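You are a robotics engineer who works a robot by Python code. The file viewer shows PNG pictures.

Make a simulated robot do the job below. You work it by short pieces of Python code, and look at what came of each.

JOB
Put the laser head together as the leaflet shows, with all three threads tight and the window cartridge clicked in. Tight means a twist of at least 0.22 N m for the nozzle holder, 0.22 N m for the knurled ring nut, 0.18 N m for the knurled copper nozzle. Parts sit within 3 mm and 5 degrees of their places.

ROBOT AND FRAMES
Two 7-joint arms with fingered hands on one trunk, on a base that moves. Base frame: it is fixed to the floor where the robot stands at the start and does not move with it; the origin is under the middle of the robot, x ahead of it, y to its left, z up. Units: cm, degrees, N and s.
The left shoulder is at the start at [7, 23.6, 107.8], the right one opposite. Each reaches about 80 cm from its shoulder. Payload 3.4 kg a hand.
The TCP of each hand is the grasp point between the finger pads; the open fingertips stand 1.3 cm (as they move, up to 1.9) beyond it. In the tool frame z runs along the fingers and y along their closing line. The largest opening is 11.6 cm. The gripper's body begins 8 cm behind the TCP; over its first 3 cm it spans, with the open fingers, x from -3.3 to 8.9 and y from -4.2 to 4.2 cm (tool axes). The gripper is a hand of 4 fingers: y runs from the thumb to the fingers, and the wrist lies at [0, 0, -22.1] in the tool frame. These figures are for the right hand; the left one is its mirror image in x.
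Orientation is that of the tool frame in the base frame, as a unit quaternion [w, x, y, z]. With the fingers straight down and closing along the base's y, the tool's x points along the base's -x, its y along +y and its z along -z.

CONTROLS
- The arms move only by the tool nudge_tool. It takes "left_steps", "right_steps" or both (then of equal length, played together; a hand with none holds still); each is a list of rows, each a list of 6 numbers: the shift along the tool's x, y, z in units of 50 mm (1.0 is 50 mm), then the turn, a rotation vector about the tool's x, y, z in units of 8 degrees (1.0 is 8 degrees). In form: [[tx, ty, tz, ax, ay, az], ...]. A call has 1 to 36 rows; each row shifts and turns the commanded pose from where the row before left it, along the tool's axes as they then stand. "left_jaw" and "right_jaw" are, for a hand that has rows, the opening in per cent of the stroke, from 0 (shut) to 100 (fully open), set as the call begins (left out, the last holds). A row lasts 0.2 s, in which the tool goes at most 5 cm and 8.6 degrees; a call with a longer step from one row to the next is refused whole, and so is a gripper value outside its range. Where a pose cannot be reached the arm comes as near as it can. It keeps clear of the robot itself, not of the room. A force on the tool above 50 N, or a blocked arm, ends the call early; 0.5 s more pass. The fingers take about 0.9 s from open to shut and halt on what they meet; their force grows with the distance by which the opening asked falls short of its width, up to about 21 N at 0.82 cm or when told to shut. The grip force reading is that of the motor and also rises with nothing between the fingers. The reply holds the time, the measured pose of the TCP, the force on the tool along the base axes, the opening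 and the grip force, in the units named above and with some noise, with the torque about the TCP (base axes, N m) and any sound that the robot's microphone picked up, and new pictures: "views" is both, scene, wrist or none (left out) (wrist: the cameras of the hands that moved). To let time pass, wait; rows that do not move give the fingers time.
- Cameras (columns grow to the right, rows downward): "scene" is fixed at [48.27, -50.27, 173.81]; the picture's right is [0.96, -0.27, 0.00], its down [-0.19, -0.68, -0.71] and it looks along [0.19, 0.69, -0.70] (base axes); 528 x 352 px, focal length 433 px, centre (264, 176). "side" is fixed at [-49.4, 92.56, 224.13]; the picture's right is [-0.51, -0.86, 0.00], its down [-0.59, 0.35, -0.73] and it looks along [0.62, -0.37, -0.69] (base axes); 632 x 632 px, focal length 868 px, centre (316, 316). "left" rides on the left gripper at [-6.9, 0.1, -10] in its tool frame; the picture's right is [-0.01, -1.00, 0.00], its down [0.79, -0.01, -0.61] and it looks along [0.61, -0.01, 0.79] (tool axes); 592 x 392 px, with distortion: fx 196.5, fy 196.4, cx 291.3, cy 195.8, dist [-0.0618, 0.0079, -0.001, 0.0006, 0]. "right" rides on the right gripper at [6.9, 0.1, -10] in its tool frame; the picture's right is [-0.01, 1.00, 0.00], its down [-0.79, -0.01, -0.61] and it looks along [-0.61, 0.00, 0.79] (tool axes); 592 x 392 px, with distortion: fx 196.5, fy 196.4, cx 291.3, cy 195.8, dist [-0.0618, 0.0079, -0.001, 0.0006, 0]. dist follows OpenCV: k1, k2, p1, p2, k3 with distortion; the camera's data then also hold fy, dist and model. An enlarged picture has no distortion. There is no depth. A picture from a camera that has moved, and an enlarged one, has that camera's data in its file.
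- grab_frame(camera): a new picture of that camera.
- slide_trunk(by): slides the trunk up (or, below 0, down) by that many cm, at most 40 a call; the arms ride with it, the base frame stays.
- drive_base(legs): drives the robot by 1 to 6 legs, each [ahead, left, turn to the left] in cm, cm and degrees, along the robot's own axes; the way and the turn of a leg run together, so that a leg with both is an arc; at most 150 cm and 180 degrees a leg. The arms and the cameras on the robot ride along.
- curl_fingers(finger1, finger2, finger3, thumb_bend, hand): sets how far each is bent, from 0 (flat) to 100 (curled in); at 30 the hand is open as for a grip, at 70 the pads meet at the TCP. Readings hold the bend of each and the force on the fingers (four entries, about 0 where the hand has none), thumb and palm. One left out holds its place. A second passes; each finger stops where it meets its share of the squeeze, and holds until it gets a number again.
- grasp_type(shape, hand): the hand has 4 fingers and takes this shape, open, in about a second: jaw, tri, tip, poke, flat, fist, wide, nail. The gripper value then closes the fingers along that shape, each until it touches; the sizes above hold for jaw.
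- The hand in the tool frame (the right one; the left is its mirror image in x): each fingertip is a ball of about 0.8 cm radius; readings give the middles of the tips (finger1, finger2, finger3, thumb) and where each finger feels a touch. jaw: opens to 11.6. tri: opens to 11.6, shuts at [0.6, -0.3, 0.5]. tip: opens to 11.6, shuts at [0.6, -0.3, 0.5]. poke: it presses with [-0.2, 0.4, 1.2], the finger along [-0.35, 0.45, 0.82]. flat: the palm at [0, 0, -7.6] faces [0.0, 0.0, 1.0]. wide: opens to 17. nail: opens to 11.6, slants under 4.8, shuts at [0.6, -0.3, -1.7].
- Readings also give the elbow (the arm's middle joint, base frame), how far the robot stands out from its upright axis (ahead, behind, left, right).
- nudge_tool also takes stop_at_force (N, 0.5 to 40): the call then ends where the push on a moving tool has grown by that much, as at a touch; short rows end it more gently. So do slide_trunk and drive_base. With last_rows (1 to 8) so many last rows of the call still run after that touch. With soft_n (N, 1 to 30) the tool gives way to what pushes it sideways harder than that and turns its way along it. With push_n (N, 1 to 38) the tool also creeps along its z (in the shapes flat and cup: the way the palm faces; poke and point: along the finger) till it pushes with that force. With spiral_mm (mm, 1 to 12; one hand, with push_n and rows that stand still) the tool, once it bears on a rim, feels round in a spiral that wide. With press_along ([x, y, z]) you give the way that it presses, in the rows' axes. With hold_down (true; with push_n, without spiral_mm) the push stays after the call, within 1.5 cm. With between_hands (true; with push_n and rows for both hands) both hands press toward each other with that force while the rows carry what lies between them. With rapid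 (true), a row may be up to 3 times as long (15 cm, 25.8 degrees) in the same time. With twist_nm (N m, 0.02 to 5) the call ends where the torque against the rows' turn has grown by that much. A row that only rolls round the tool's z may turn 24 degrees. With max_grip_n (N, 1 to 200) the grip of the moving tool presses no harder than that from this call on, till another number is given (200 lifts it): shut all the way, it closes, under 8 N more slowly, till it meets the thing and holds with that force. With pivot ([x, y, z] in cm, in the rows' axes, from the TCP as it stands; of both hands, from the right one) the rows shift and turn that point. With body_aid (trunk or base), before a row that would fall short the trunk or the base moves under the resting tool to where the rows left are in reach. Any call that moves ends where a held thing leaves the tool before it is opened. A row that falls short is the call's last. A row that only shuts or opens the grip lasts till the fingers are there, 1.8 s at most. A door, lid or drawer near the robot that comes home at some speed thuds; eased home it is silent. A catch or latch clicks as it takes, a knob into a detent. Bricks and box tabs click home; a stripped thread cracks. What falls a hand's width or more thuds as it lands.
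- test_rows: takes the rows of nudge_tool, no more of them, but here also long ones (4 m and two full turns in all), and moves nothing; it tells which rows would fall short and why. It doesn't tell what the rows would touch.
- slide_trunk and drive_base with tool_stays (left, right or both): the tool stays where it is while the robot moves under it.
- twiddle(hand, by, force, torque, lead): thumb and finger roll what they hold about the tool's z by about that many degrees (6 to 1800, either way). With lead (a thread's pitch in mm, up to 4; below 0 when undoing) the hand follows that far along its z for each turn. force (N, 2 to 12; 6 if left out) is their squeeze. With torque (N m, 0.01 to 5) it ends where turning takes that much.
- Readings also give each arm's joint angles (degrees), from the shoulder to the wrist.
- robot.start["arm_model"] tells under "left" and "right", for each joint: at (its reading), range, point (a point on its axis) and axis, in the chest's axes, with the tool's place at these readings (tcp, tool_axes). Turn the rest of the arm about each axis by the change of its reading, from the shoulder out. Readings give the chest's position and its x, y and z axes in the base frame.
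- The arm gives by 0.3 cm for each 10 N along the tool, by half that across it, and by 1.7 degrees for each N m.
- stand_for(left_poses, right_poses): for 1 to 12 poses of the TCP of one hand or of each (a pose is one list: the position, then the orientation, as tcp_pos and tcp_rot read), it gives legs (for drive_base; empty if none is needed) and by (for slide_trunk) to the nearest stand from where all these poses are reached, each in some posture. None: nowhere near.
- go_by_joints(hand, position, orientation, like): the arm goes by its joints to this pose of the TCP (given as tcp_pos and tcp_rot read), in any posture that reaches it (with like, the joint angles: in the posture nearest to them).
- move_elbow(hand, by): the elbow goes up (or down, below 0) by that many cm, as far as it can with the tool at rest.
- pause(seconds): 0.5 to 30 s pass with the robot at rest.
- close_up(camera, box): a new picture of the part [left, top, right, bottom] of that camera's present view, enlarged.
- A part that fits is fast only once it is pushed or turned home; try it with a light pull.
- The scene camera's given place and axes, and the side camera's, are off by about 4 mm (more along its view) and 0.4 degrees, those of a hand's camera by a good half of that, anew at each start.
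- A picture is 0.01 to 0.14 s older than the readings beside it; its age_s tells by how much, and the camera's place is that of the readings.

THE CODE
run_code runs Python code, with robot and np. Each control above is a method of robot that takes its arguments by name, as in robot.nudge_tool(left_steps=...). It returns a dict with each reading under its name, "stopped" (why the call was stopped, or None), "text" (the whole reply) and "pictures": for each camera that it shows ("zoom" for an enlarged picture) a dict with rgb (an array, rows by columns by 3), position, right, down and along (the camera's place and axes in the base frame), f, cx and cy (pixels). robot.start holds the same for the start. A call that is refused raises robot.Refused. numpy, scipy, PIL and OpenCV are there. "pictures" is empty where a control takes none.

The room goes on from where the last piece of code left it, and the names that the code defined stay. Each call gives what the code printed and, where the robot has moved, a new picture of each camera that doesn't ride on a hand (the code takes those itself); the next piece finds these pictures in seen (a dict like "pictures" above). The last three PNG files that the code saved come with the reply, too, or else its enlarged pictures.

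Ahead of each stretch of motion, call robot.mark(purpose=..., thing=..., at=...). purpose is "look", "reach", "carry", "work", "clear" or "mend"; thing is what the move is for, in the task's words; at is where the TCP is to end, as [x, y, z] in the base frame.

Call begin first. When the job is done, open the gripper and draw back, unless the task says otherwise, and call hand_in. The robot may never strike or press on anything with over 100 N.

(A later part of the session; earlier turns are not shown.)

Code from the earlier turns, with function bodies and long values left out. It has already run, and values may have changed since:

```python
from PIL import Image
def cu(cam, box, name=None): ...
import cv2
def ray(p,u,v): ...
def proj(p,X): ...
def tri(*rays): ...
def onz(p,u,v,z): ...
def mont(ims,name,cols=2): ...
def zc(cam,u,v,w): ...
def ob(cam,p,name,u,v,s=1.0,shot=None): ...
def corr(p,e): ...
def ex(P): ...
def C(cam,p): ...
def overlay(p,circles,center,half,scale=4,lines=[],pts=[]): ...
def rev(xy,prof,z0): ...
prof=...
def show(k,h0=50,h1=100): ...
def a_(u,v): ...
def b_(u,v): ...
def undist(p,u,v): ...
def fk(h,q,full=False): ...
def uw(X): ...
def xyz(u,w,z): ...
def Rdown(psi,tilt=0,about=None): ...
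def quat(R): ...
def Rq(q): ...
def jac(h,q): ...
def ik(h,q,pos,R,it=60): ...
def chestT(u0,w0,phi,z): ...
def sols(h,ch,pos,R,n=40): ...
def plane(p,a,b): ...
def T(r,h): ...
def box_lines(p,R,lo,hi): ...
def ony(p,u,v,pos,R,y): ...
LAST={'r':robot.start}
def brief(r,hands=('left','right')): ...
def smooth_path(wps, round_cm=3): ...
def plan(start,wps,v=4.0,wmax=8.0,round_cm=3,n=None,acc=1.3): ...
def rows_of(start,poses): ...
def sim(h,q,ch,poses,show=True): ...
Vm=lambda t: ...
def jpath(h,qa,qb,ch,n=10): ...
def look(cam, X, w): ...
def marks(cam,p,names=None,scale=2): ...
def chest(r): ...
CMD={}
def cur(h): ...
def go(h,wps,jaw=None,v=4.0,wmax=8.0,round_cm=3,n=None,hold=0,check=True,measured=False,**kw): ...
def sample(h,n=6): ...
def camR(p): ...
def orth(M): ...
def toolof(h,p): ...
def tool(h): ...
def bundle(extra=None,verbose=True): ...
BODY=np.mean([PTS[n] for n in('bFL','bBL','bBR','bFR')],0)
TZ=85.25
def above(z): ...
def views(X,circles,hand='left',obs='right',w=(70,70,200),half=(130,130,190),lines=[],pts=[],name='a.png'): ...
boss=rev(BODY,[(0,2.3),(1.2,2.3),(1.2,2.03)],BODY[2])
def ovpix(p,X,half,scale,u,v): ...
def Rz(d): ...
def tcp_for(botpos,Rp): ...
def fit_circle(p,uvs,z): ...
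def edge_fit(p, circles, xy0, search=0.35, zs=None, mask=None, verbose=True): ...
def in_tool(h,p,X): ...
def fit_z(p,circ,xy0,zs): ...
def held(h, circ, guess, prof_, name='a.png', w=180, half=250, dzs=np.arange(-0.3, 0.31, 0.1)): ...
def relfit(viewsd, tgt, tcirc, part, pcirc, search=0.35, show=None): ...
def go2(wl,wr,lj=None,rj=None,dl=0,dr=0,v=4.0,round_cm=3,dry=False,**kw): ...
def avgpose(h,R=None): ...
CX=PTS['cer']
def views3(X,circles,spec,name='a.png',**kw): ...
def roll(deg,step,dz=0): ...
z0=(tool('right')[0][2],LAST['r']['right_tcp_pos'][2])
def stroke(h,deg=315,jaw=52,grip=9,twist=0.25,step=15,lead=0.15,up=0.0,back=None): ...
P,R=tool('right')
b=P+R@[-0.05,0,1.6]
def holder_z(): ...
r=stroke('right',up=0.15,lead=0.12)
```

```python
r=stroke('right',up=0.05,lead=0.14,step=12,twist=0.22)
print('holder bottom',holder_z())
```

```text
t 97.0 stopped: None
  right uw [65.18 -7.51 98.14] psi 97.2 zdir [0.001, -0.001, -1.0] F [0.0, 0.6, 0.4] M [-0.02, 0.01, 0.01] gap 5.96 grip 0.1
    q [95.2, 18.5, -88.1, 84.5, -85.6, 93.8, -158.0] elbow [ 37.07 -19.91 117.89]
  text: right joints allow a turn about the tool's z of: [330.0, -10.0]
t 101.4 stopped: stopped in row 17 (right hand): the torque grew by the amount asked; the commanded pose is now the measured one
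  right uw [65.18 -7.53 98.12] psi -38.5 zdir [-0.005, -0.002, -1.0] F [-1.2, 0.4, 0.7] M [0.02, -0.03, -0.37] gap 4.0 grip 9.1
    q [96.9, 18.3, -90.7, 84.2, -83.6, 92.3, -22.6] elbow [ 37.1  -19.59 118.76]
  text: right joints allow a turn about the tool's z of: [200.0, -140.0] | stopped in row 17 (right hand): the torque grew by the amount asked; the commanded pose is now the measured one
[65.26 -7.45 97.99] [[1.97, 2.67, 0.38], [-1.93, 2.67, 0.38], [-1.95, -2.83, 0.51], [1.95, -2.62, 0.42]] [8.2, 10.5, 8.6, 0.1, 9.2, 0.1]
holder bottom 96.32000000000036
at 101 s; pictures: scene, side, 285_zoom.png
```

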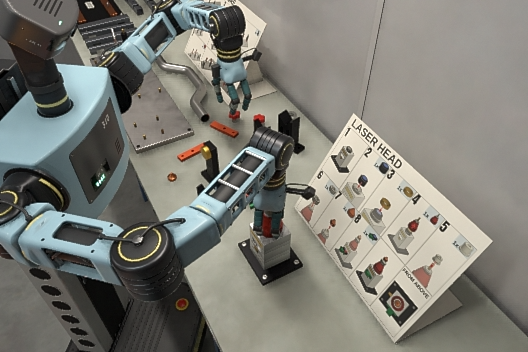

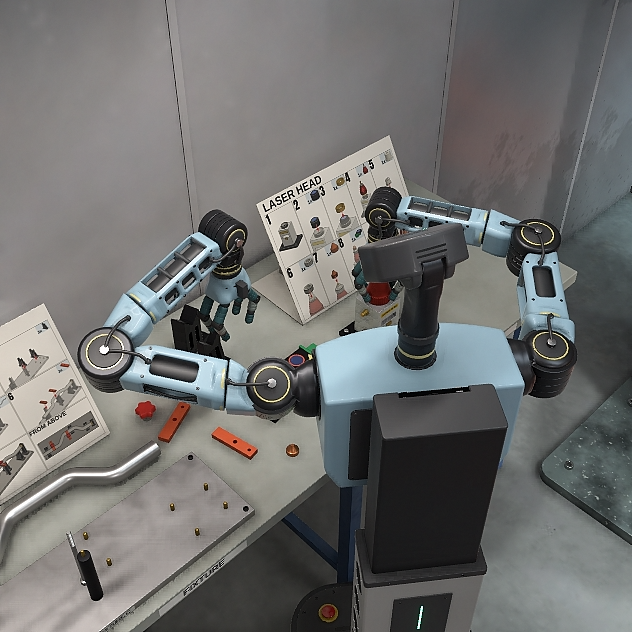

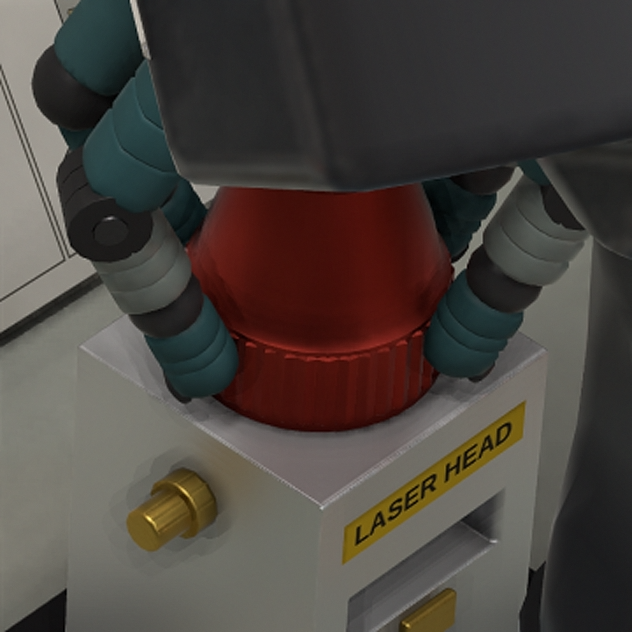

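```python
def snug(h,goal,first=4,maxdeg=40,k0=0.05,**kw):
    tot=0;M=LAST['r'][h+'_moment'][2];step=first;hist=[(0,M)]
    while tot<maxdeg:
        r=robot.nudge_tool(**{h+'_steps':roll(step,3)+[[0]*6]},**kw);LAST['r']=r;tot+=step
        M=r[h+'_moment'][2];hist.append((tot,M))
        ex_=[l for l in r['text'].split('\n') if 'sound' in l.lower() or 'heard' in l.lower()]
        print(round(tot,1),'Mz',M,'F',r[h+'_ft_force'],'j7',r[h+'_joint angles'][6],r[h+'_finger forces'],r['stopped'],ex_)
        if M>=goal or r['stopped']: break
        k=max(k0*0.4,(hist[-1][1]-hist[-2][1])/step)
        step=float(np.clip((goal+0.02-M)/k,1,6))
    CMD.pop(h,None);return r
r=snug('right',0.31,first=6);print(r['text'])
```

```text
6 Mz 0.44 F [-0.9, 0.7, 0.2] j7 -18.0 [10.7, 7.3, 11.3, 0.0, 7.4, 0.1] None []
clock: 102.2
left_tcp_pos: [65.01, 43.55, 106.25]
left_tcp_rot: [0.001, -0.159, 0.987, 0.002]
left_ft_force: [0.1, 0.1, 0.3]
left_moment: [0.02, 0.01, 0.02]
left_finger_gap: 4.85
left_grip_force: 0.0
left_shape: tip
left_bend: [53.0, 53.0, 54.0, 53.0]
left_finger forces: [0.0, 0.0, 0.0, 0.0, 0.0, 0.0]
left_fingertips: [[-1.83, 3.32, 0.37], [1.89, 3.24, 0.49], [1.93, -3.22, 0.46], [-1.8, -3.32, 0.49]]
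left_joint angles: [123.4, 80.4, -98.3, 128.5, -70.1, 105.8, 2.5]
left_elbow: [53.96, 70.76, 119.57]
right_tcp_pos: [65.17, 7.73, 98.12]
right_tcp_rot: [0.002, 0.966, -0.259, -0.003]
right_ft_force: [-0.9, 0.7, 0.2]
right_moment: [0.04, -0.04, 0.44]
right_finger_gap: 4.02
right_grip_force: 8.6
right_shape: jaw
right_bend: [57.0, 57.0, 57.0, 56.0]
right_finger forces: [10.7, 7.3, 11.3, 0.0, 7.4, 0.1]
right_fingertips: [[1.97, 2.67, 0.38], [-1.93, 2.67, 0.38], [-1.83, -2.66, 0.37], [1.86, -2.65, 0.36]]
right_touch: [[1.58, 2.16, 0.41], [-1.49, 2.28, 0.38], [-1.55, -2.33, 0.37], [1.59, -2.32, 0.44]]
right_joint angles: [96.9, 18.3, -90.8, 84.1, -83.5, 92.3, -18.0]
right_elbow: [40.44, -10.37, 118.65]
right joints allow a turn about the tool's z of: [190.0, -150.0]
trunk travel left (down, up): [-66.4, 27.6]
robot x, y, heading: [21.43, 29.73, -23.7]
stands out: [58.5, 26.3, 56.8, 35.4]
chest position: [21.94, 30.09, 115.63]
chest axes: [[0.9154, -0.4026, -0.0025], [0.4026, 0.9154, -0.0012], [0.0027, 0.0001, 1.0]]
at 102 s; pictures: scene, side
```

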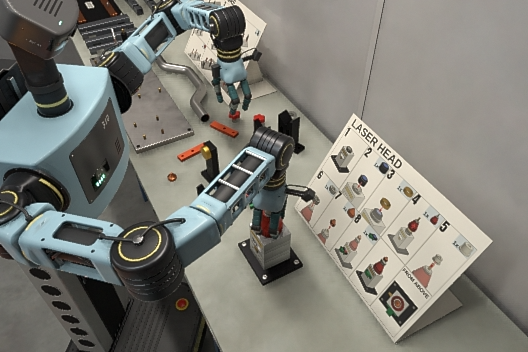

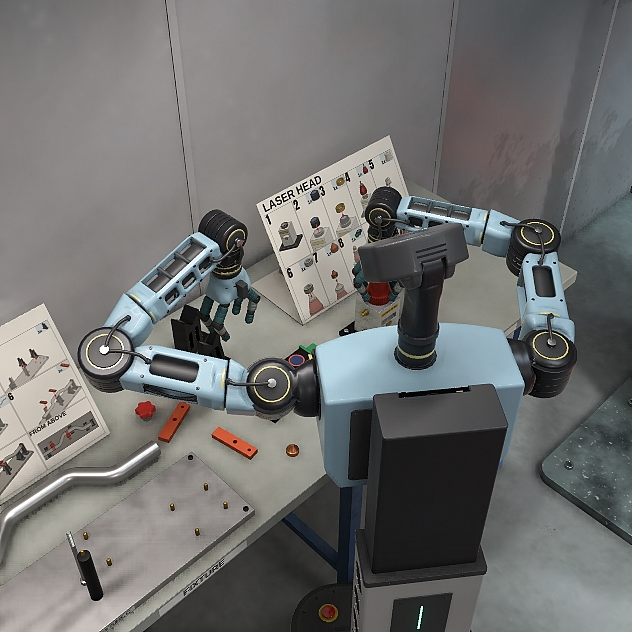

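```python
robot.mark(purpose='clear',thing='nozzle holder',at=xyz(43.5,-8,112).tolist())
r=robot.nudge_tool(right_steps=[[0]*6],right_jaw=75);brief(r,('right',))
CC=[(1.72,0.41,0,360),(0.35,1.25,-100,100),(1.72,0.93,60,300)]
Lx=look('left',CX,70);q=C('left',Lx)
cxy=edge_fit(q,[(TZ+z,r_,a,b_) for z,r_,a,b_ in CC],CX,.4)
Image.fromarray(overlay(q,rev(cxy,prof['ceramic'],TZ),[*cxy,TZ+1],120,3)).save('b.png')
cT=in_tool('left',Lx,[*cxy,TZ]);Pc,Rc_=CMD['left'];cW=Pc+Rc_@cT;print(cT,uw(cW))
CMD['right']=avgpose('right');Pr,Rr=CMD['right']
Rcer=Rdown(175,-5)
PIN=np.array([-1.88,0.03,0.42])
gc=np.r_[cW[:2],TZ+1.15]-Rcer@PIN;print(uw(gc),uw(Rcer[:,2]))
wl=[(gc+[0,0,3.2],Rcer)]
wr=[(Pr+[0,0,10.5],Rr),(xyz(55,-8,111),Rdown(-105)),(xyz(43.5,-8,112),Rdown(-178))]
go2(wl,wr,dry=True)
```

```text
t 103.6 stopped: None
  right uw [65.21 -7.56 98.16] psi -43.8 zdir [-0.006, 0.001, -1.0] F [-1.1, -0.6, -0.8] M [-0.01, 0.01, 0.0] gap 8.61 grip 0.1
    q [97.0, 18.2, -90.8, 84.0, -83.4, 92.4, -17.4] elbow [ 36.95 -19.43 118.65]
  text: right joints allow a turn about the tool's z of: [190.0, -150.0]
edge fit [75.38 27.56] score 10.9
[-1.96 -0.05 21.06] [75.16 27.39 84.94]
[73.25 27.53 86.65] [ 0.09 -0.01 -1.  ]
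22 every row is in reach min tcp distance 35.8
every row is in reach
left fingertips at the last pose, as now bent (base frame): [[66.3, 47.2, 89.9], [62.6, 46.6, 89.5], [63.5, 40.2, 89.4], [67.1, 40.7, 89.8]]
right fingertips at the last pose, as now bent (base frame): [[40.9, 6.7, 111.3], [44.6, 7.7, 111.3], [47.3, -2.2, 111.3], [43.7, -3.1, 111.4]]
  end q [ 106.   86. -115.  138. -101.   83.   -6.] maxerr 0.01 elbow [ 68.  58. 116.] min elbow z 116
  end q [126.  54. -89. 125. -55. 102. 126.] maxerr 0.00 elbow [ 19. -24. 126.] min elbow z 119
at 104 s; pictures: scene, side, b.png
```

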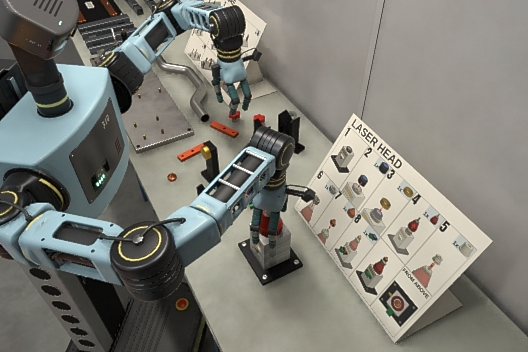

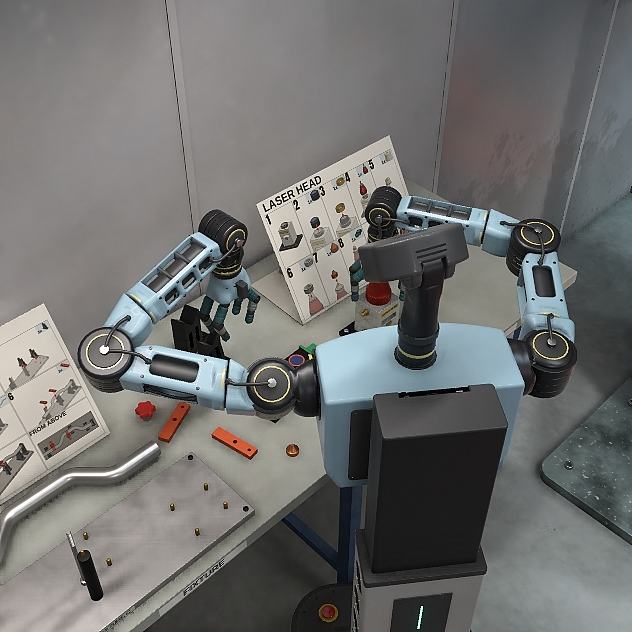

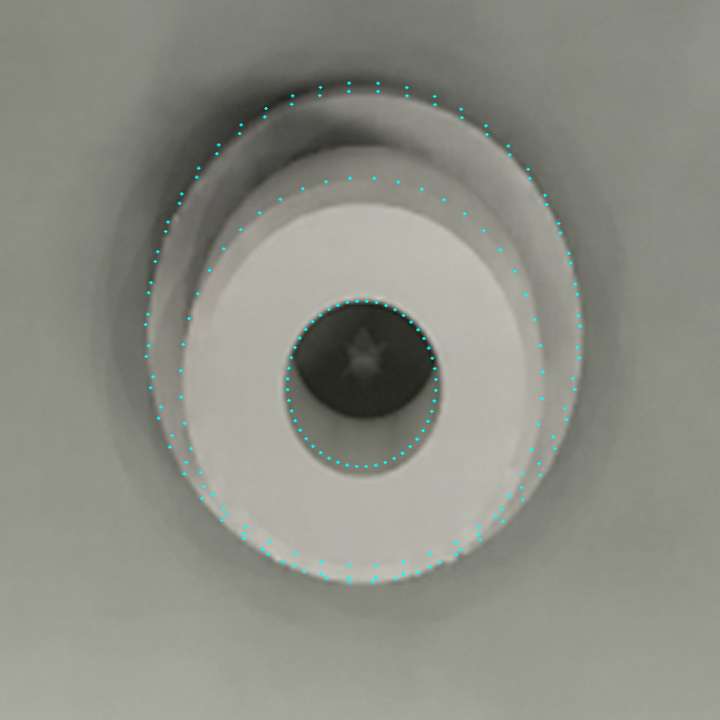

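```python
robot.mark(purpose='reach',thing='ceramic insulator',at=gc.tolist())
r=go2(wl,wr,lj=28,round_cm=2.5)
prof['ceramic']=[(0,1.25),(0.35,1.25),(1.72,0.9),(1.72,0.44)]
CC=[(1.72,0.44,0,360),(0.35,1.25,-90,90),(1.72,0.9,0,360)]
Lx=look('left',CX,110);q=C('left',Lx)
s,dz,cxy=fit_z(q,[(TZ+z,r_,a,b_) for z,r_,a,b_ in CC],CX,np.arange(-.3,.31,.1))
Image.fromarray(overlay(q,rev(cxy,prof['ceramic'],TZ+dz),[*cxy,TZ+1],190,2)).save('b.png')
cT=in_tool('left',Lx,[*cxy,TZ+dz]);Pc,Rc_=CMD['left'];cW=Pc+Rc_@cT;print(s,dz,cT,uw(cW))
HB=96.30
V=views3(above(102),rev(BODY,prof['holder'],HB),[('scene',80,170),('right',90,190)],'a.png')
```

```text
22 every row is in reach min tcp distance 35.8
t 109.0 stopped: None
  left uw [73.32 27.54 90.15] psi 175.4 zdir [0.086, -0.004, -0.996] F [0.2, 0.2, 0.1] M [0.02, -0.01, -0.01] gap 3.14 grip 0.0
    q [102.7, 86.6, -110.4, 138.2, -100.2, 83.9, -5.4] elbow [ 67.87  57.59 115.29]
  right uw [ 43.32  -7.93 111.84] psi -177.9 zdir [-0.0, -0.002, -1.0] F [0.2, -0.5, 0.0] M [-0.01, 0.0, -0.05] gap 8.56 grip 0.0
    q [126.0, 54.8, -89.0, 125.9, -54.9, 101.6, 125.7] elbow [ 18.49 -23.94 126.66]
  text: left joints allow a turn about the tool's z of: [160.0, -170.0] | right joints allow a turn about the tool's z of: [50.0, -300.0]
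8.0 5.551115123125783e-17 [-1.53  0.18  5.09] [75.23 27.54 84.91]
at 109 s; pictures: scene, side, b.png, a.png
```

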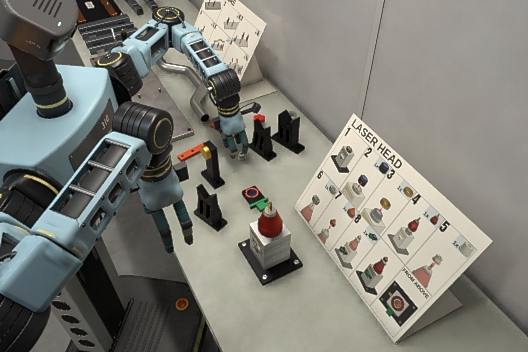

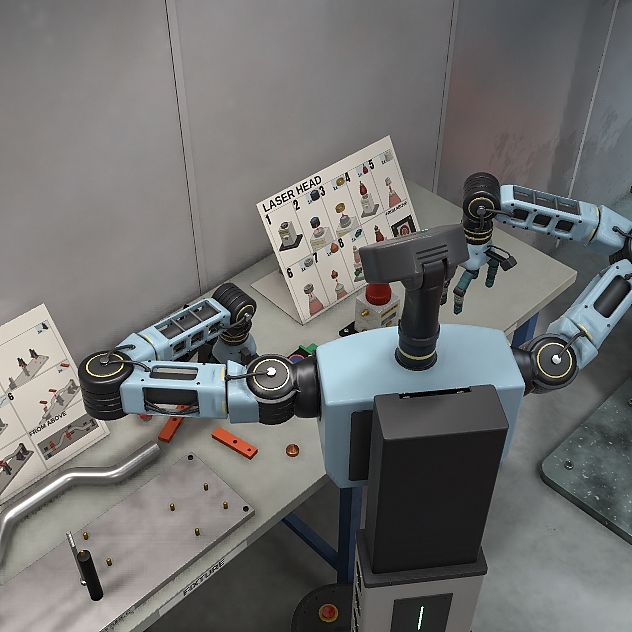

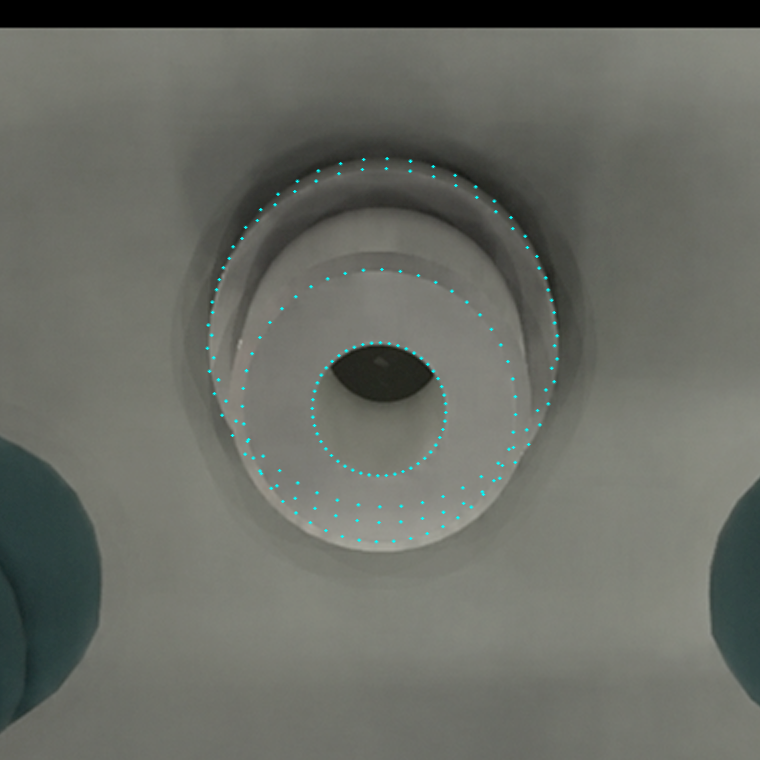

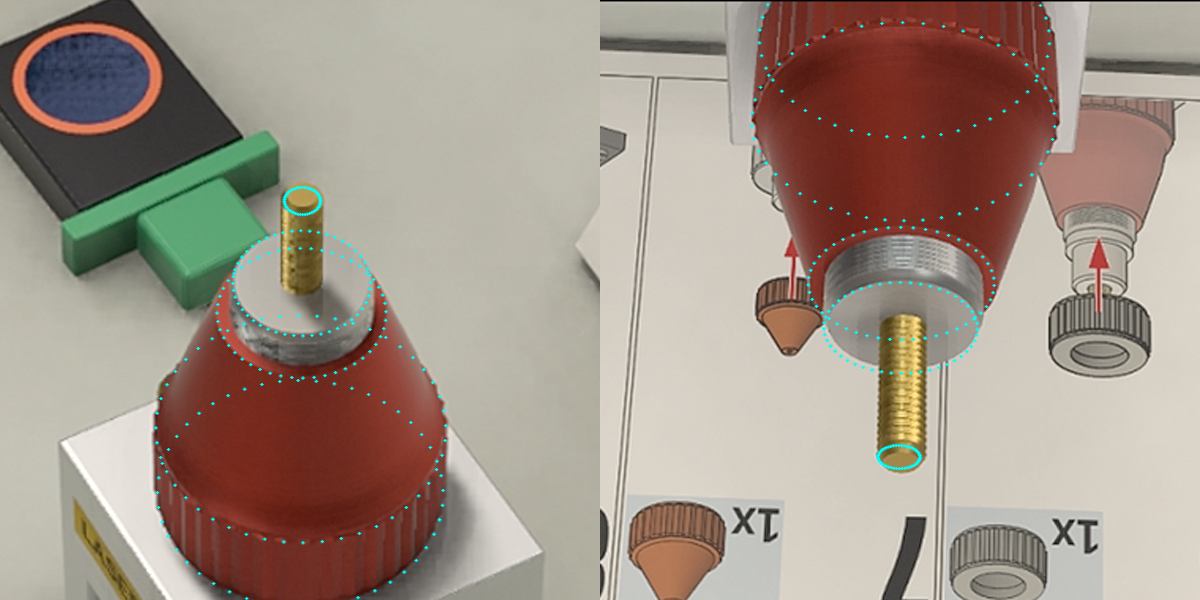

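```python
STUDV=V
gc=cW+[0,0,1.15]-Rcer@PIN
r=go('left',[(gc,Rcer)],v=1.5)
Lx=look('left',CX,150);q=C('left',Lx);P,R=toolof('left',Lx)
s,dz,cxy=fit_z(q,[(TZ+z,r_,a,b_) for z,r_,a,b_ in CC],CX,np.arange(-.3,.31,.1))
cT=in_tool('left',Lx,[*cxy,TZ+dz+1.15]);print(s,dz,'pinch point of ceramic in tool',cT,r['left_fingertips'],r['left_finger forces'])
Image.fromarray(overlay(q,rev(cxy,prof['ceramic'],TZ+dz),[*cxy,TZ+1],250,2,pts=[P+R@np.array(t) for t in r['left_fingertips']])).save('b.png')
```

```text
t 110.4 stopped: None
  left uw [73.23 27.63 86.76] psi 175.4 zdir [0.086, -0.004, -0.996] F [-0.9, 0.5, -0.4] M [0.04, -0.03, 0.0] gap 3.14 grip 0.1
    q [97.9, 85.6, -113.2, 136.9, -106.0, 78.8, -4.5] elbow [ 67.9   57.43 115.31]
  text: left joints allow a turn about the tool's z of: [160.0, -170.0]
  rows 5 err [-0.1  -0.05  0.44] [0.19 0.07 0.39]
7.8 5.551115123125783e-17 pinch point of ceramic in tool [-1.94  0.07  0.52] [[-1.9, 2.35, 0.52], [1.93, 2.4, 0.51], [1.92, -2.37, 0.47], [-1.75, -2.4, 0.49]] [0.0, 0.0, 0.0, 0.0, 0.0, 0.0]
at 110 s; pictures: scene, side, b.png
```

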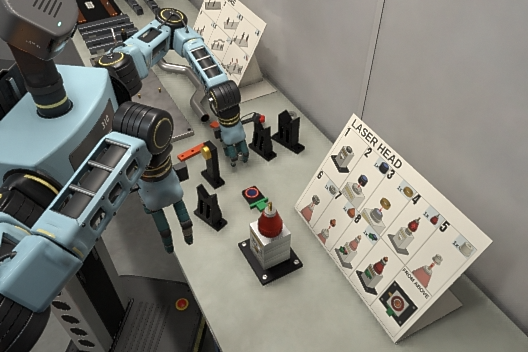

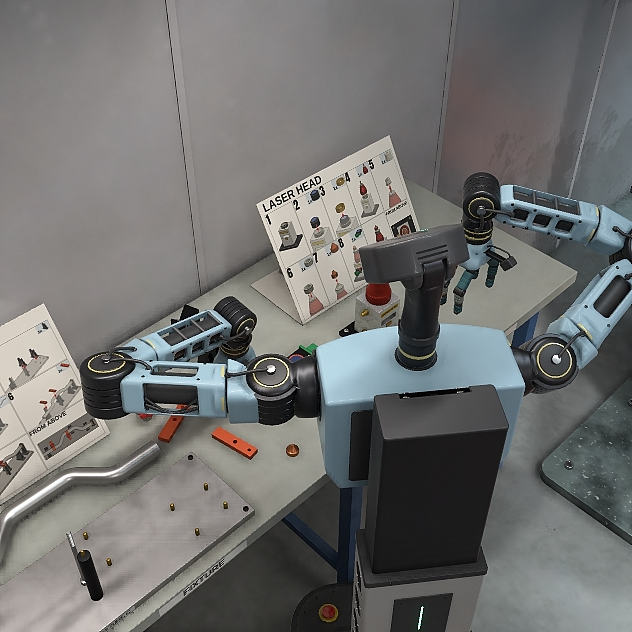

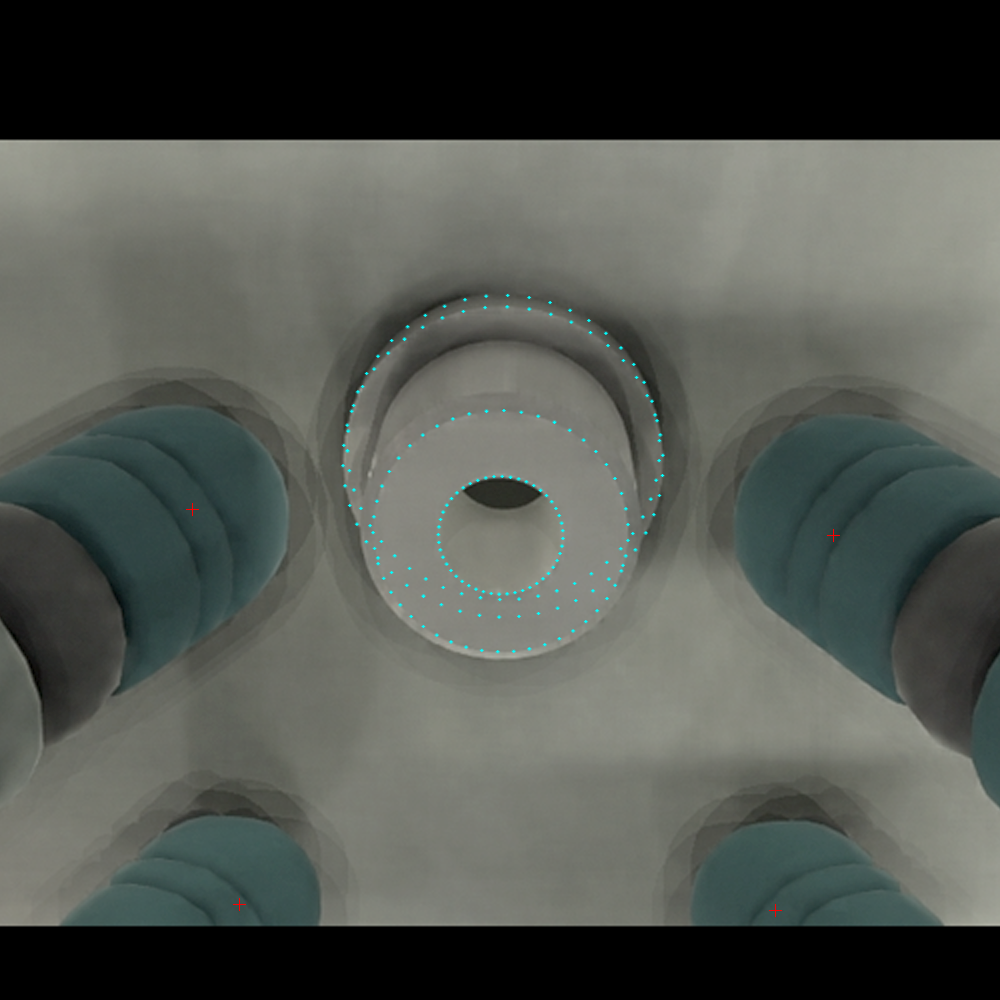

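```python
Pc,Rc_=CMD['left']
r=go('left',[(Pc+Rc_@[-0.06,0.05,0.05],Rc_)],jaw=0,max_grip_n=6,hold=7,check=False);print(r['left_fingertips'],r['left_finger forces'])
if r['left_finger forces'][0]<3.5:
    r=robot.pause(seconds=0.5);brief(r,('left',));print(r['left_fingertips'],r['left_finger forces'])
gu=[-1.87+0.1,0.02,0.45+1.15]
OFF=held('left',CC,gu,prof['ceramic'],'a.png',w=150)
if r['left_finger forces'][0]>3:
    Pc,Rc_=CMD['left']
    r=go('left',[(Pc+[0,0,1.2],Rc_)],v=0.7,check=False);print(r['left_fingertips'],r['left_finger forces'])
    OFF=held('left',CC,gu,prof['ceramic'],'b.png',w=150)
```

```text
t 112.8 stopped: None
  left uw [73.35 27.74 86.68] psi 175.4 zdir [0.086, -0.004, -0.996] F [0.1, -0.2, 0.8] M [-0.02, -0.01, 0.0] gap 1.14 grip 5.9
    q [97.8, 85.6, -113.3, 136.9, -106.1, 78.6, -4.5] elbow [ 67.9   57.43 115.31]
  text: left joints allow a turn about the tool's z of: [160.0, -170.0]
  rows 8 err [-0.05  0.02  0.41] [0.19 0.07 0.39]
[[-1.92, 1.66, 0.37], [1.95, 0.6, 0.4], [1.91, -0.63, 0.37], [-1.82, -1.57, 0.41]] [4.9, 0.0, 0.0, 0.1, 5.1, 0.0]
score 7.3 bottom in tool [-1.87  0.01  1.41] world [75.33 27.5  85.32]
t 114.0 stopped: None
  left uw [73.42 27.65 87.74] psi 175.4 zdir [0.086, -0.004, -0.996] F [0.2, 0.7, -1.2] M [0.01, -0.04, -0.05] gap 1.14 grip 5.8
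    q [98.9, 86.3, -111.7, 137.3, -104.3, 80.4, -5.2] elbow [ 68.04  58.3  115.07]
  text: left joints allow a turn about the tool's z of: [160.0, -170.0]
  rows 4 err [ 0.03 -0.07  0.27] [0.19 0.07 0.39]
[[-1.92, 1.66, 0.37], [1.95, 0.6, 0.4], [1.91, -0.63, 0.37], [-1.82, -1.57, 0.41]] [5.0, 0.0, 0.0, 0.0, 4.9, 0.1]
score 7.9 bottom in tool [-1.82  0.02  1.5 ] world [75.47 27.59 86.51]
at 114 s; pictures: scene, side, a.png, b.png
```

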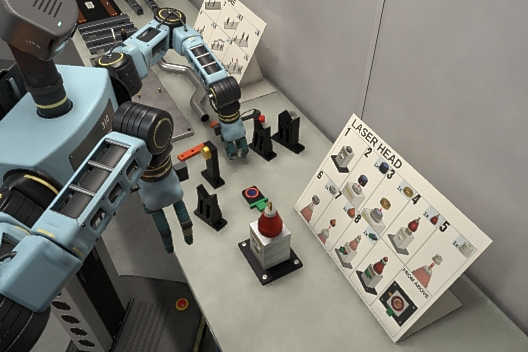

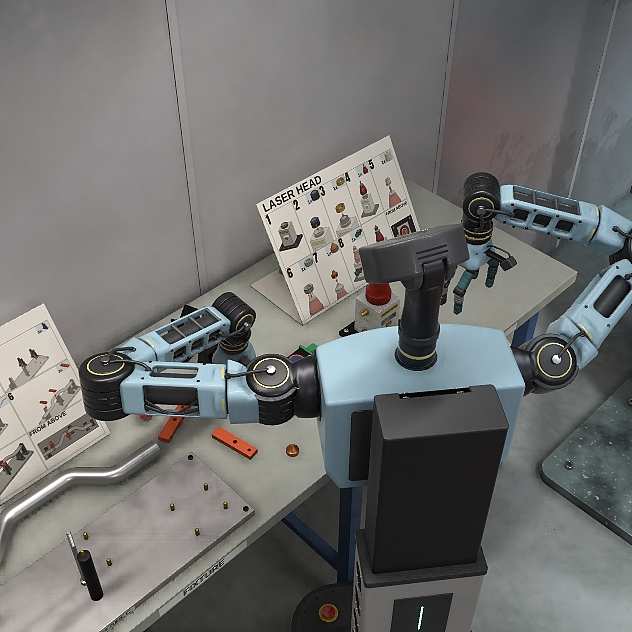

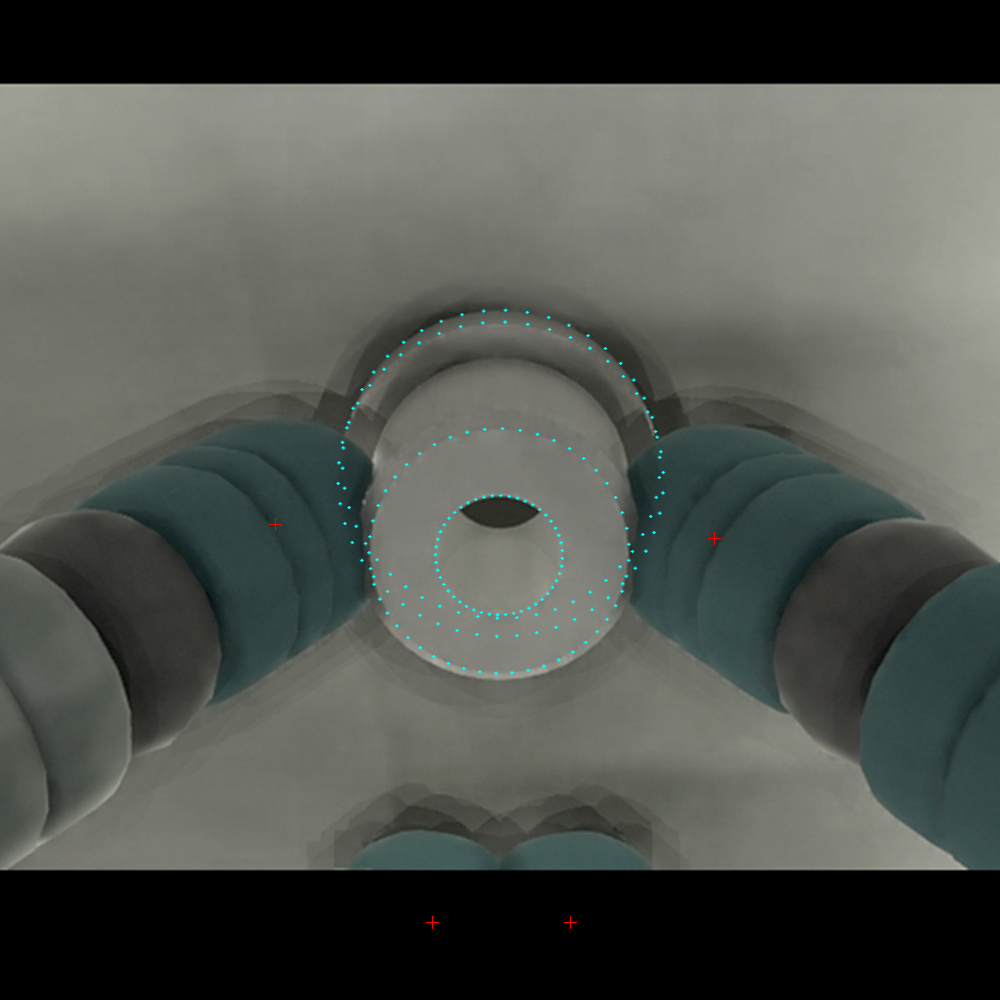

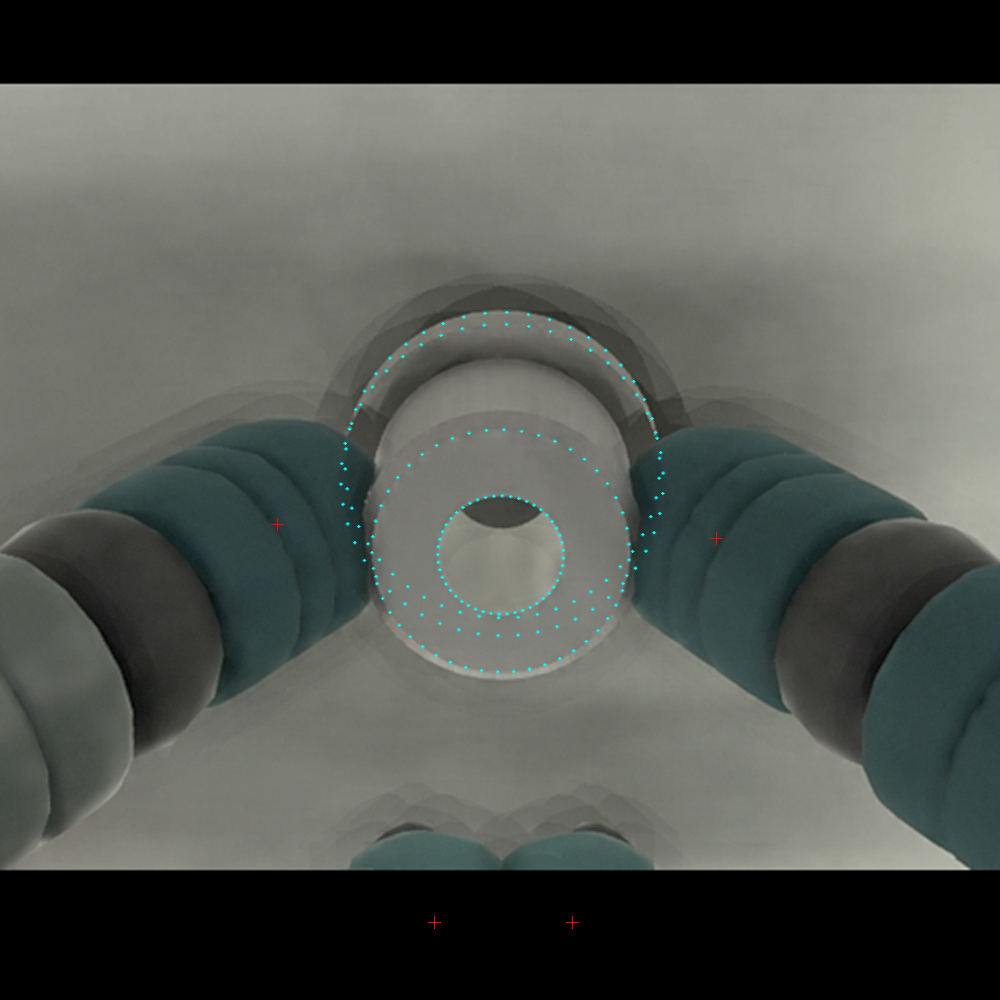

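```python
OFF=np.array([-1.84,0.02,1.46])
Pc,Rc_=CMD['left'];Pm=avgpose('left')[0];CMD['left']=(Pm*0.7+Pc*0.3+[0,0,0.09],Rc_);Pc=CMD['left'][0]
Rp=Rz(135)@Rc_
robot.mark(purpose='carry',thing='ceramic insulator',at=tcp_for(above(102.55),Rp).tolist())
wl=[(Pc+[0,0,13],Rz(10)@Rc_),(xyz(69,10,108.8),Rz(75)@Rc_),(tcp_for(above(107.3),Rp),Rp),(tcp_for(above(105.3),Rp),Rp)]
r=go('left',wl,round_cm=2.5,v=3.5)
print(r['left_fingertips'],r['left_finger forces'])
off=held('left',CC,OFF,prof['ceramic'],'b.png',w=150)
P,R=tool('left');b=P+R@off
studC=rev(BODY,[(6.25,1.28),(8.57,0.3)],HB)
V=views3(above(104.5),studC+rev(b,prof['ceramic'],b[2]),[('scene',60,150),('right',60,190),('left',150,190)])
```

```text
t 119.6 stopped: None
  left uw [ 66.32  -9.21 106.3 ] psi -50.0 zdir [-0.054, 0.073, -0.996] F [0.0, 0.3, 0.4] M [0.0, -0.03, -0.01] gap 1.11 grip 6.0
    q [113.9, -4.8, -105.5, 50.6, -57.8, 96.4, 130.1] elbow [ 64.45  19.67 126.18]
  text: left joints allow a turn about the tool's z of: [300.0, -50.0]
  rows 22 err [-0.14 -0.12 -0.29] [ 0.38 -0.05 -0.02]
[[-1.92, 1.66, 0.37], [1.95, 0.6, 0.4], [1.91, -0.63, 0.37], [-1.85, -1.46, 0.49]] [4.9, 0.0, 0.0, 0.0, 5.0, 0.0]
score 13.0 bottom in tool [-1.86  0.03  1.46] world [ 65.    -7.61 105.17]
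at 120 s; pictures: scene, side, b.png, a.png
```

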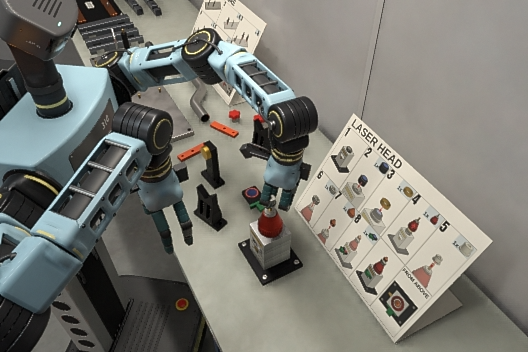

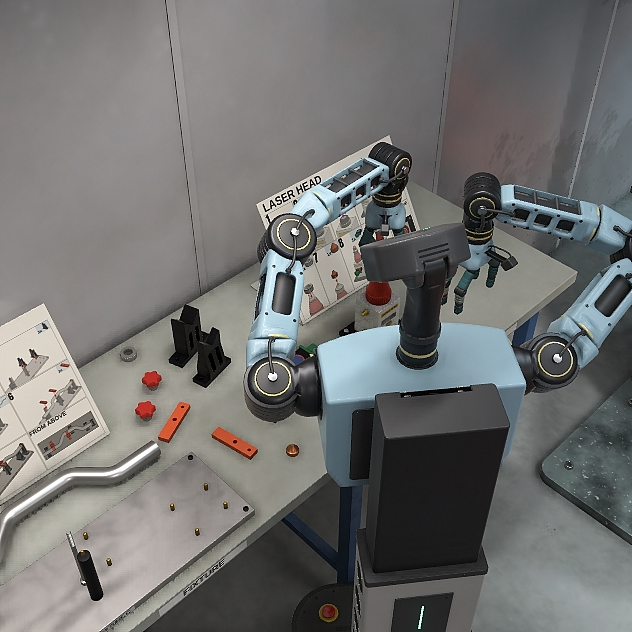

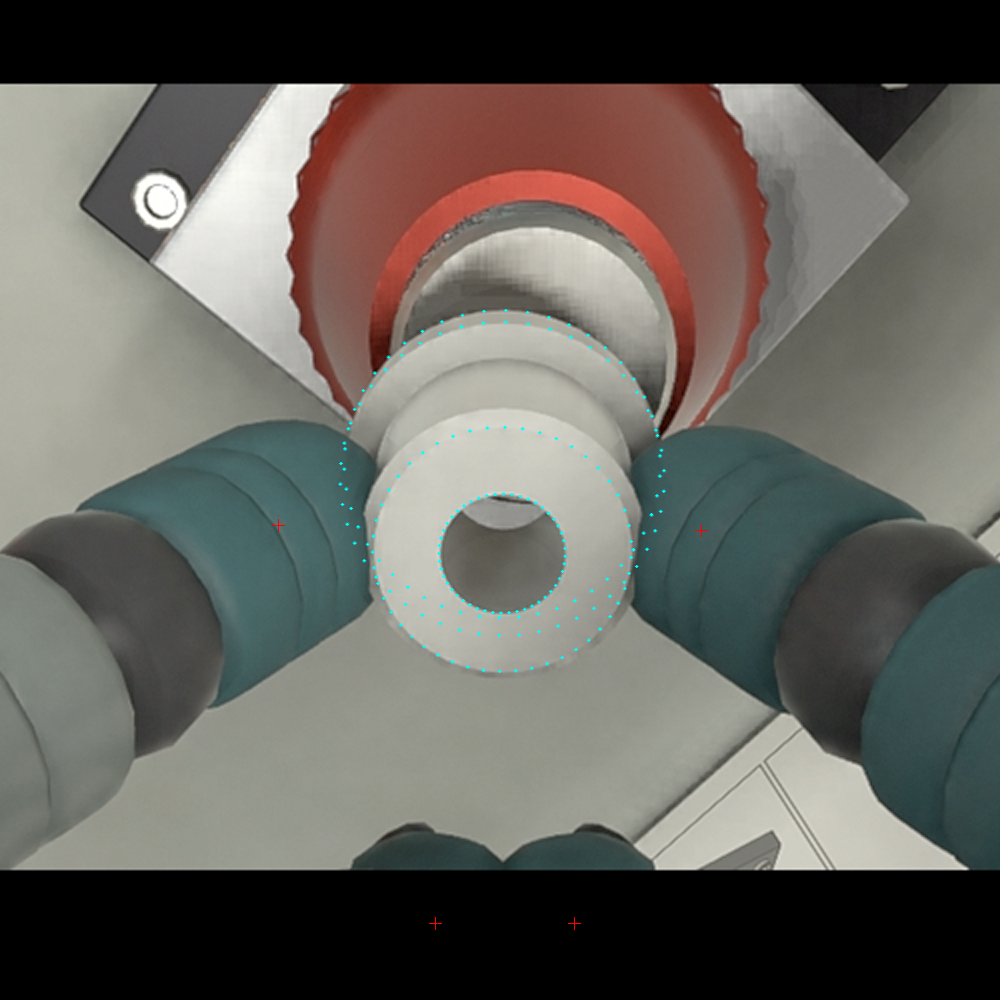

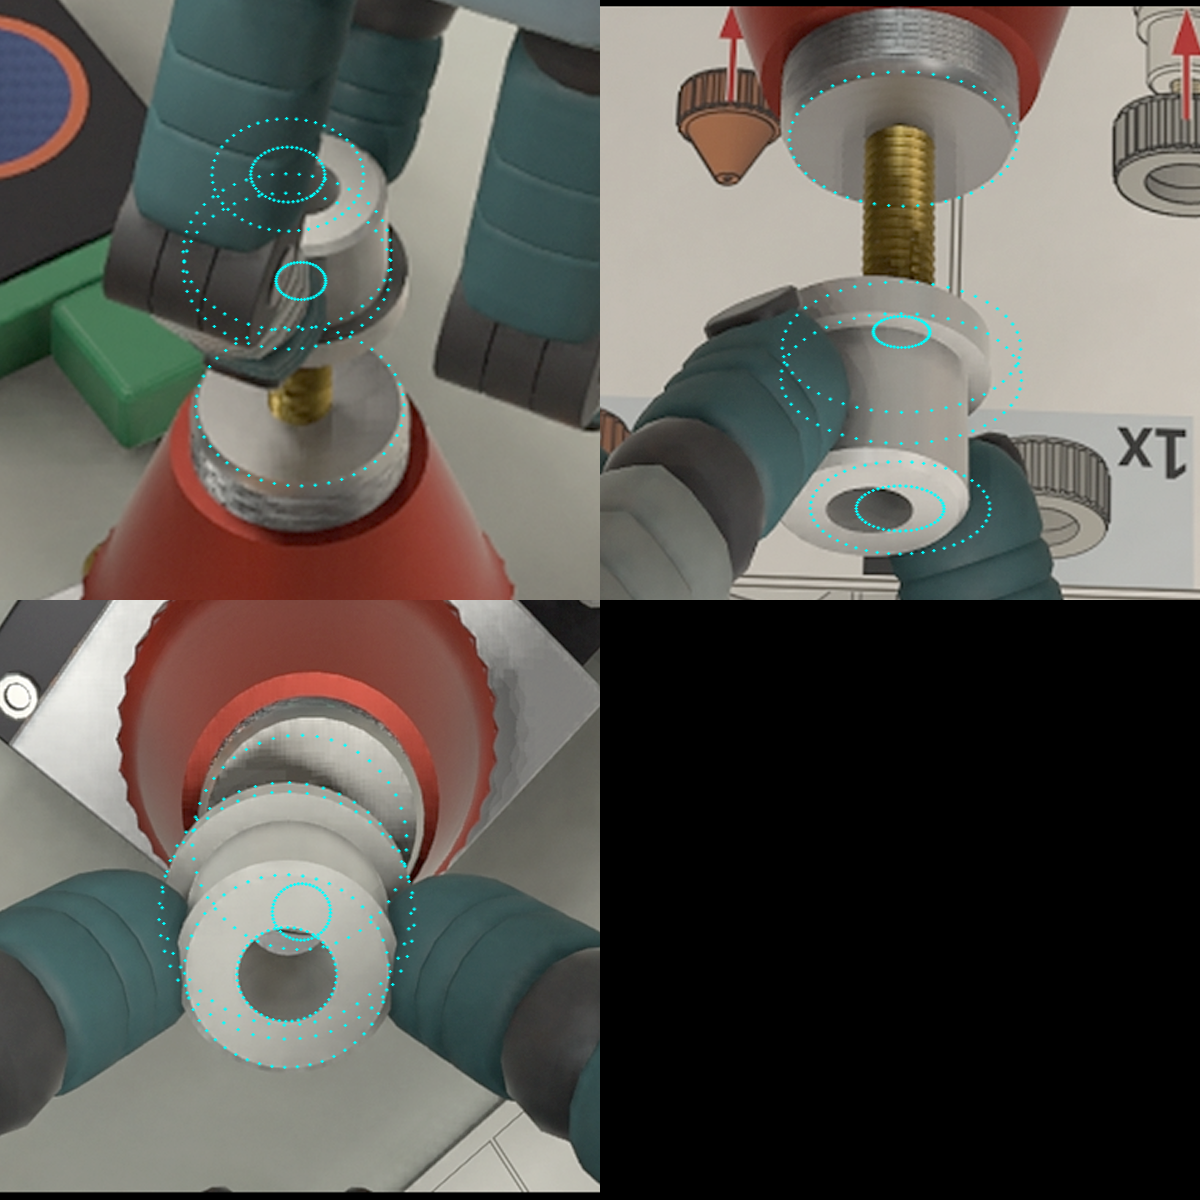

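```python
tg=above(HB+6.25);b2=b+xyz(0.08,-0.28,0)
TCIRC={'scene':[(0,1.27,-100,100),(-0.85,1.58,-80,80)],'right':[(0,1.27,90,270),(-0.85,1.3,-80,80),(-0.85,1.58,-80,80)],'left':[(0,1.24,-80,80),(-0.85,1.58,-90,90),(-0.85,1.32,-70,70)]}
d=relfit(V,tg,TCIRC,b2,{'scene':[(1.72,0.44,40,140),(1.72,0.9,10,150),(0.35,1.23,20,110),(0,1.23,30,90)],'right':[(1.72,0.44,0,360),(1.72,0.9,-40,180),(0.35,1.23,-20,110),(0,1.23,-30,90)],'left':[(1.72,0.44,0,360),(1.72,0.9,0,360),(0.35,1.23,-70,70)]},search=0.4,show=170)
```

```text
scene target [65.2  -7.55] part [65.06 -7.89] rel [-0.15 -0.33  2.62]
right target [65.23 -7.65] part [65.04 -7.92] rel [-0.19 -0.27  2.62]
left target [65.15 -7.33] part [65.   -7.61] rel [-0.15 -0.28  2.62]
part - target [-0.13 -0.29  2.58] [0.01 0.01 0.01]
at 120 s; pictures: none, as the robot has not moved
```

```python
Pc,Rc_=CMD['left']
r=go('left',[(Pc+xyz(0.13,0.29,-0.1),Rc_)],check=False)
V={c:look(c,above(104.5),w) for c,w in(('scene',60),('right',60),('left',150))}
P,R=tool('left');b=P+R@off
PC={'scene':[(1.72,0.44,40,140),(1.72,0.9,10,150),(0.35,1.23,20,110),(0,1.23,30,90)],'right':[(1.72,0.44,0,360),(1.72,0.9,-40,180),(0.35,1.23,-20,110),(0,1.23,-30,90)],'left':[(1.72,0.44,0,360),(1.72,0.9,0,360),(0.35,1.23,-70,70)]}
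d=relfit(V,tg,TCIRC,(b+above(105.03))/2,PC,search=0.4,show=170)
```

```text
t 120.1 stopped: None
  left uw [ 66.53  -8.93 106.28] psi -50.1 zdir [-0.053, 0.07, -0.996] F [-0.4, 0.5, 0.1] M [0.01, 0.01, 0.0] gap 1.11 grip 6.0
    q [113.9, -3.8, -105.6, 52.1, -57.9, 96.0, 130.4] elbow [ 65.03  20.37 126.01]
  text: left joints allow a turn about the tool's z of: [300.0, -50.0]
  rows 1 err [-0.07 -0.12 -0.21] [ 0.23 -0.12 -0.12]
scene target [65.2  -7.55] part [65.28 -7.53] rel [0.08 0.02 2.42]
right target [65.21 -7.64] part [65.32 -7.59] rel [0.11 0.05 2.42]
left target [65.16 -7.3 ] part [65.24 -7.24] rel [0.07 0.06 2.42]
part - target [0.09 0.05 2.42] [0.02 0.02 0.01]
at 120 s; pictures: scene, side
```

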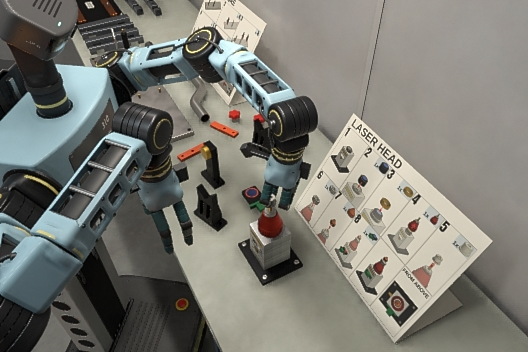

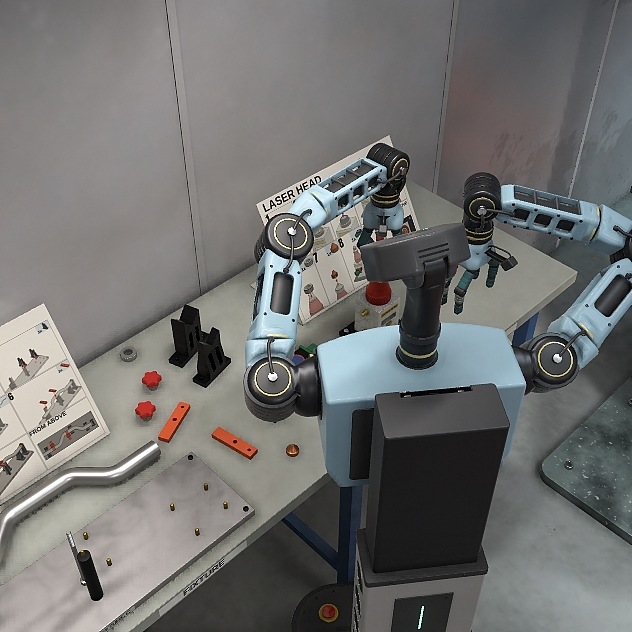

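```python
V={c:look(c,above(104.5),w) for c,w in(('scene',60),('right',60),('left',150))}
d=relfit(V,tg,TCIRC,above(104.97),PC,search=0.3,show=170)
Pc,Rc_=CMD['left'];P1=Pc-0.85*np.r_[d[:2],0]
ps=[(P1,Rc_)]+[(P1-[0,0,z],Rc_) for z in (0.12,0.27,0.45,0.7,1.05,1.45,1.85,2.15,2.35,2.5,2.65)]
r=robot.nudge_tool(left_steps=rows_of((Pc,Rc_),ps),stop_at_force=2.5);brief(r,('left',));CMD.pop('left',None)
off=held('left',CC,OFF,prof['ceramic'],'b.png',w=150)
V=views3(above(103.5),studC+rev(BODY,prof['ceramic'],102.55),[('scene',60,150),('right',60,190)],'c.png')
```

```text
scene target [65.2  -7.55] part [65.29 -7.53] rel [0.08 0.03 2.42]
right target [65.21 -7.64] part [65.32 -7.59] rel [0.11 0.06 2.42]
left target [65.16 -7.3 ] part [65.22 -7.27] rel [0.06 0.03 2.42]
part - target [0.07 0.04 2.43] [0.02 0.02 0.01]
t 123.2 stopped: stopped in row 12 (left hand): the force on the tool changed by as much as was asked; the commanded pose now lies on the row's line, as far along as the tool got
  left uw [ 66.41  -8.93 103.77] psi -50.0 zdir [-0.055, 0.071, -0.996] F [0.1, -0.7, 1.3] M [0.03, 0.02, 0.01] gap 1.03 grip 5.8
    q [112.1, -3.0, -106.5, 54.7, -58.8, 93.2, 131.5] elbow [ 65.87  20.26 125.16]
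  text: left joints allow a turn about the tool's z of: [300.0, -40.0] | stopped in row 12 (left hand): the force on the tool changed by as much as was asked; the commanded pose now lies on the row's line, as far along as the tool got
score 10.3 bottom in tool [-1.85  0.04  1.46] world [ 65.03  -7.36 102.64]
at 123 s; pictures: scene, side, b.png, c.png
```

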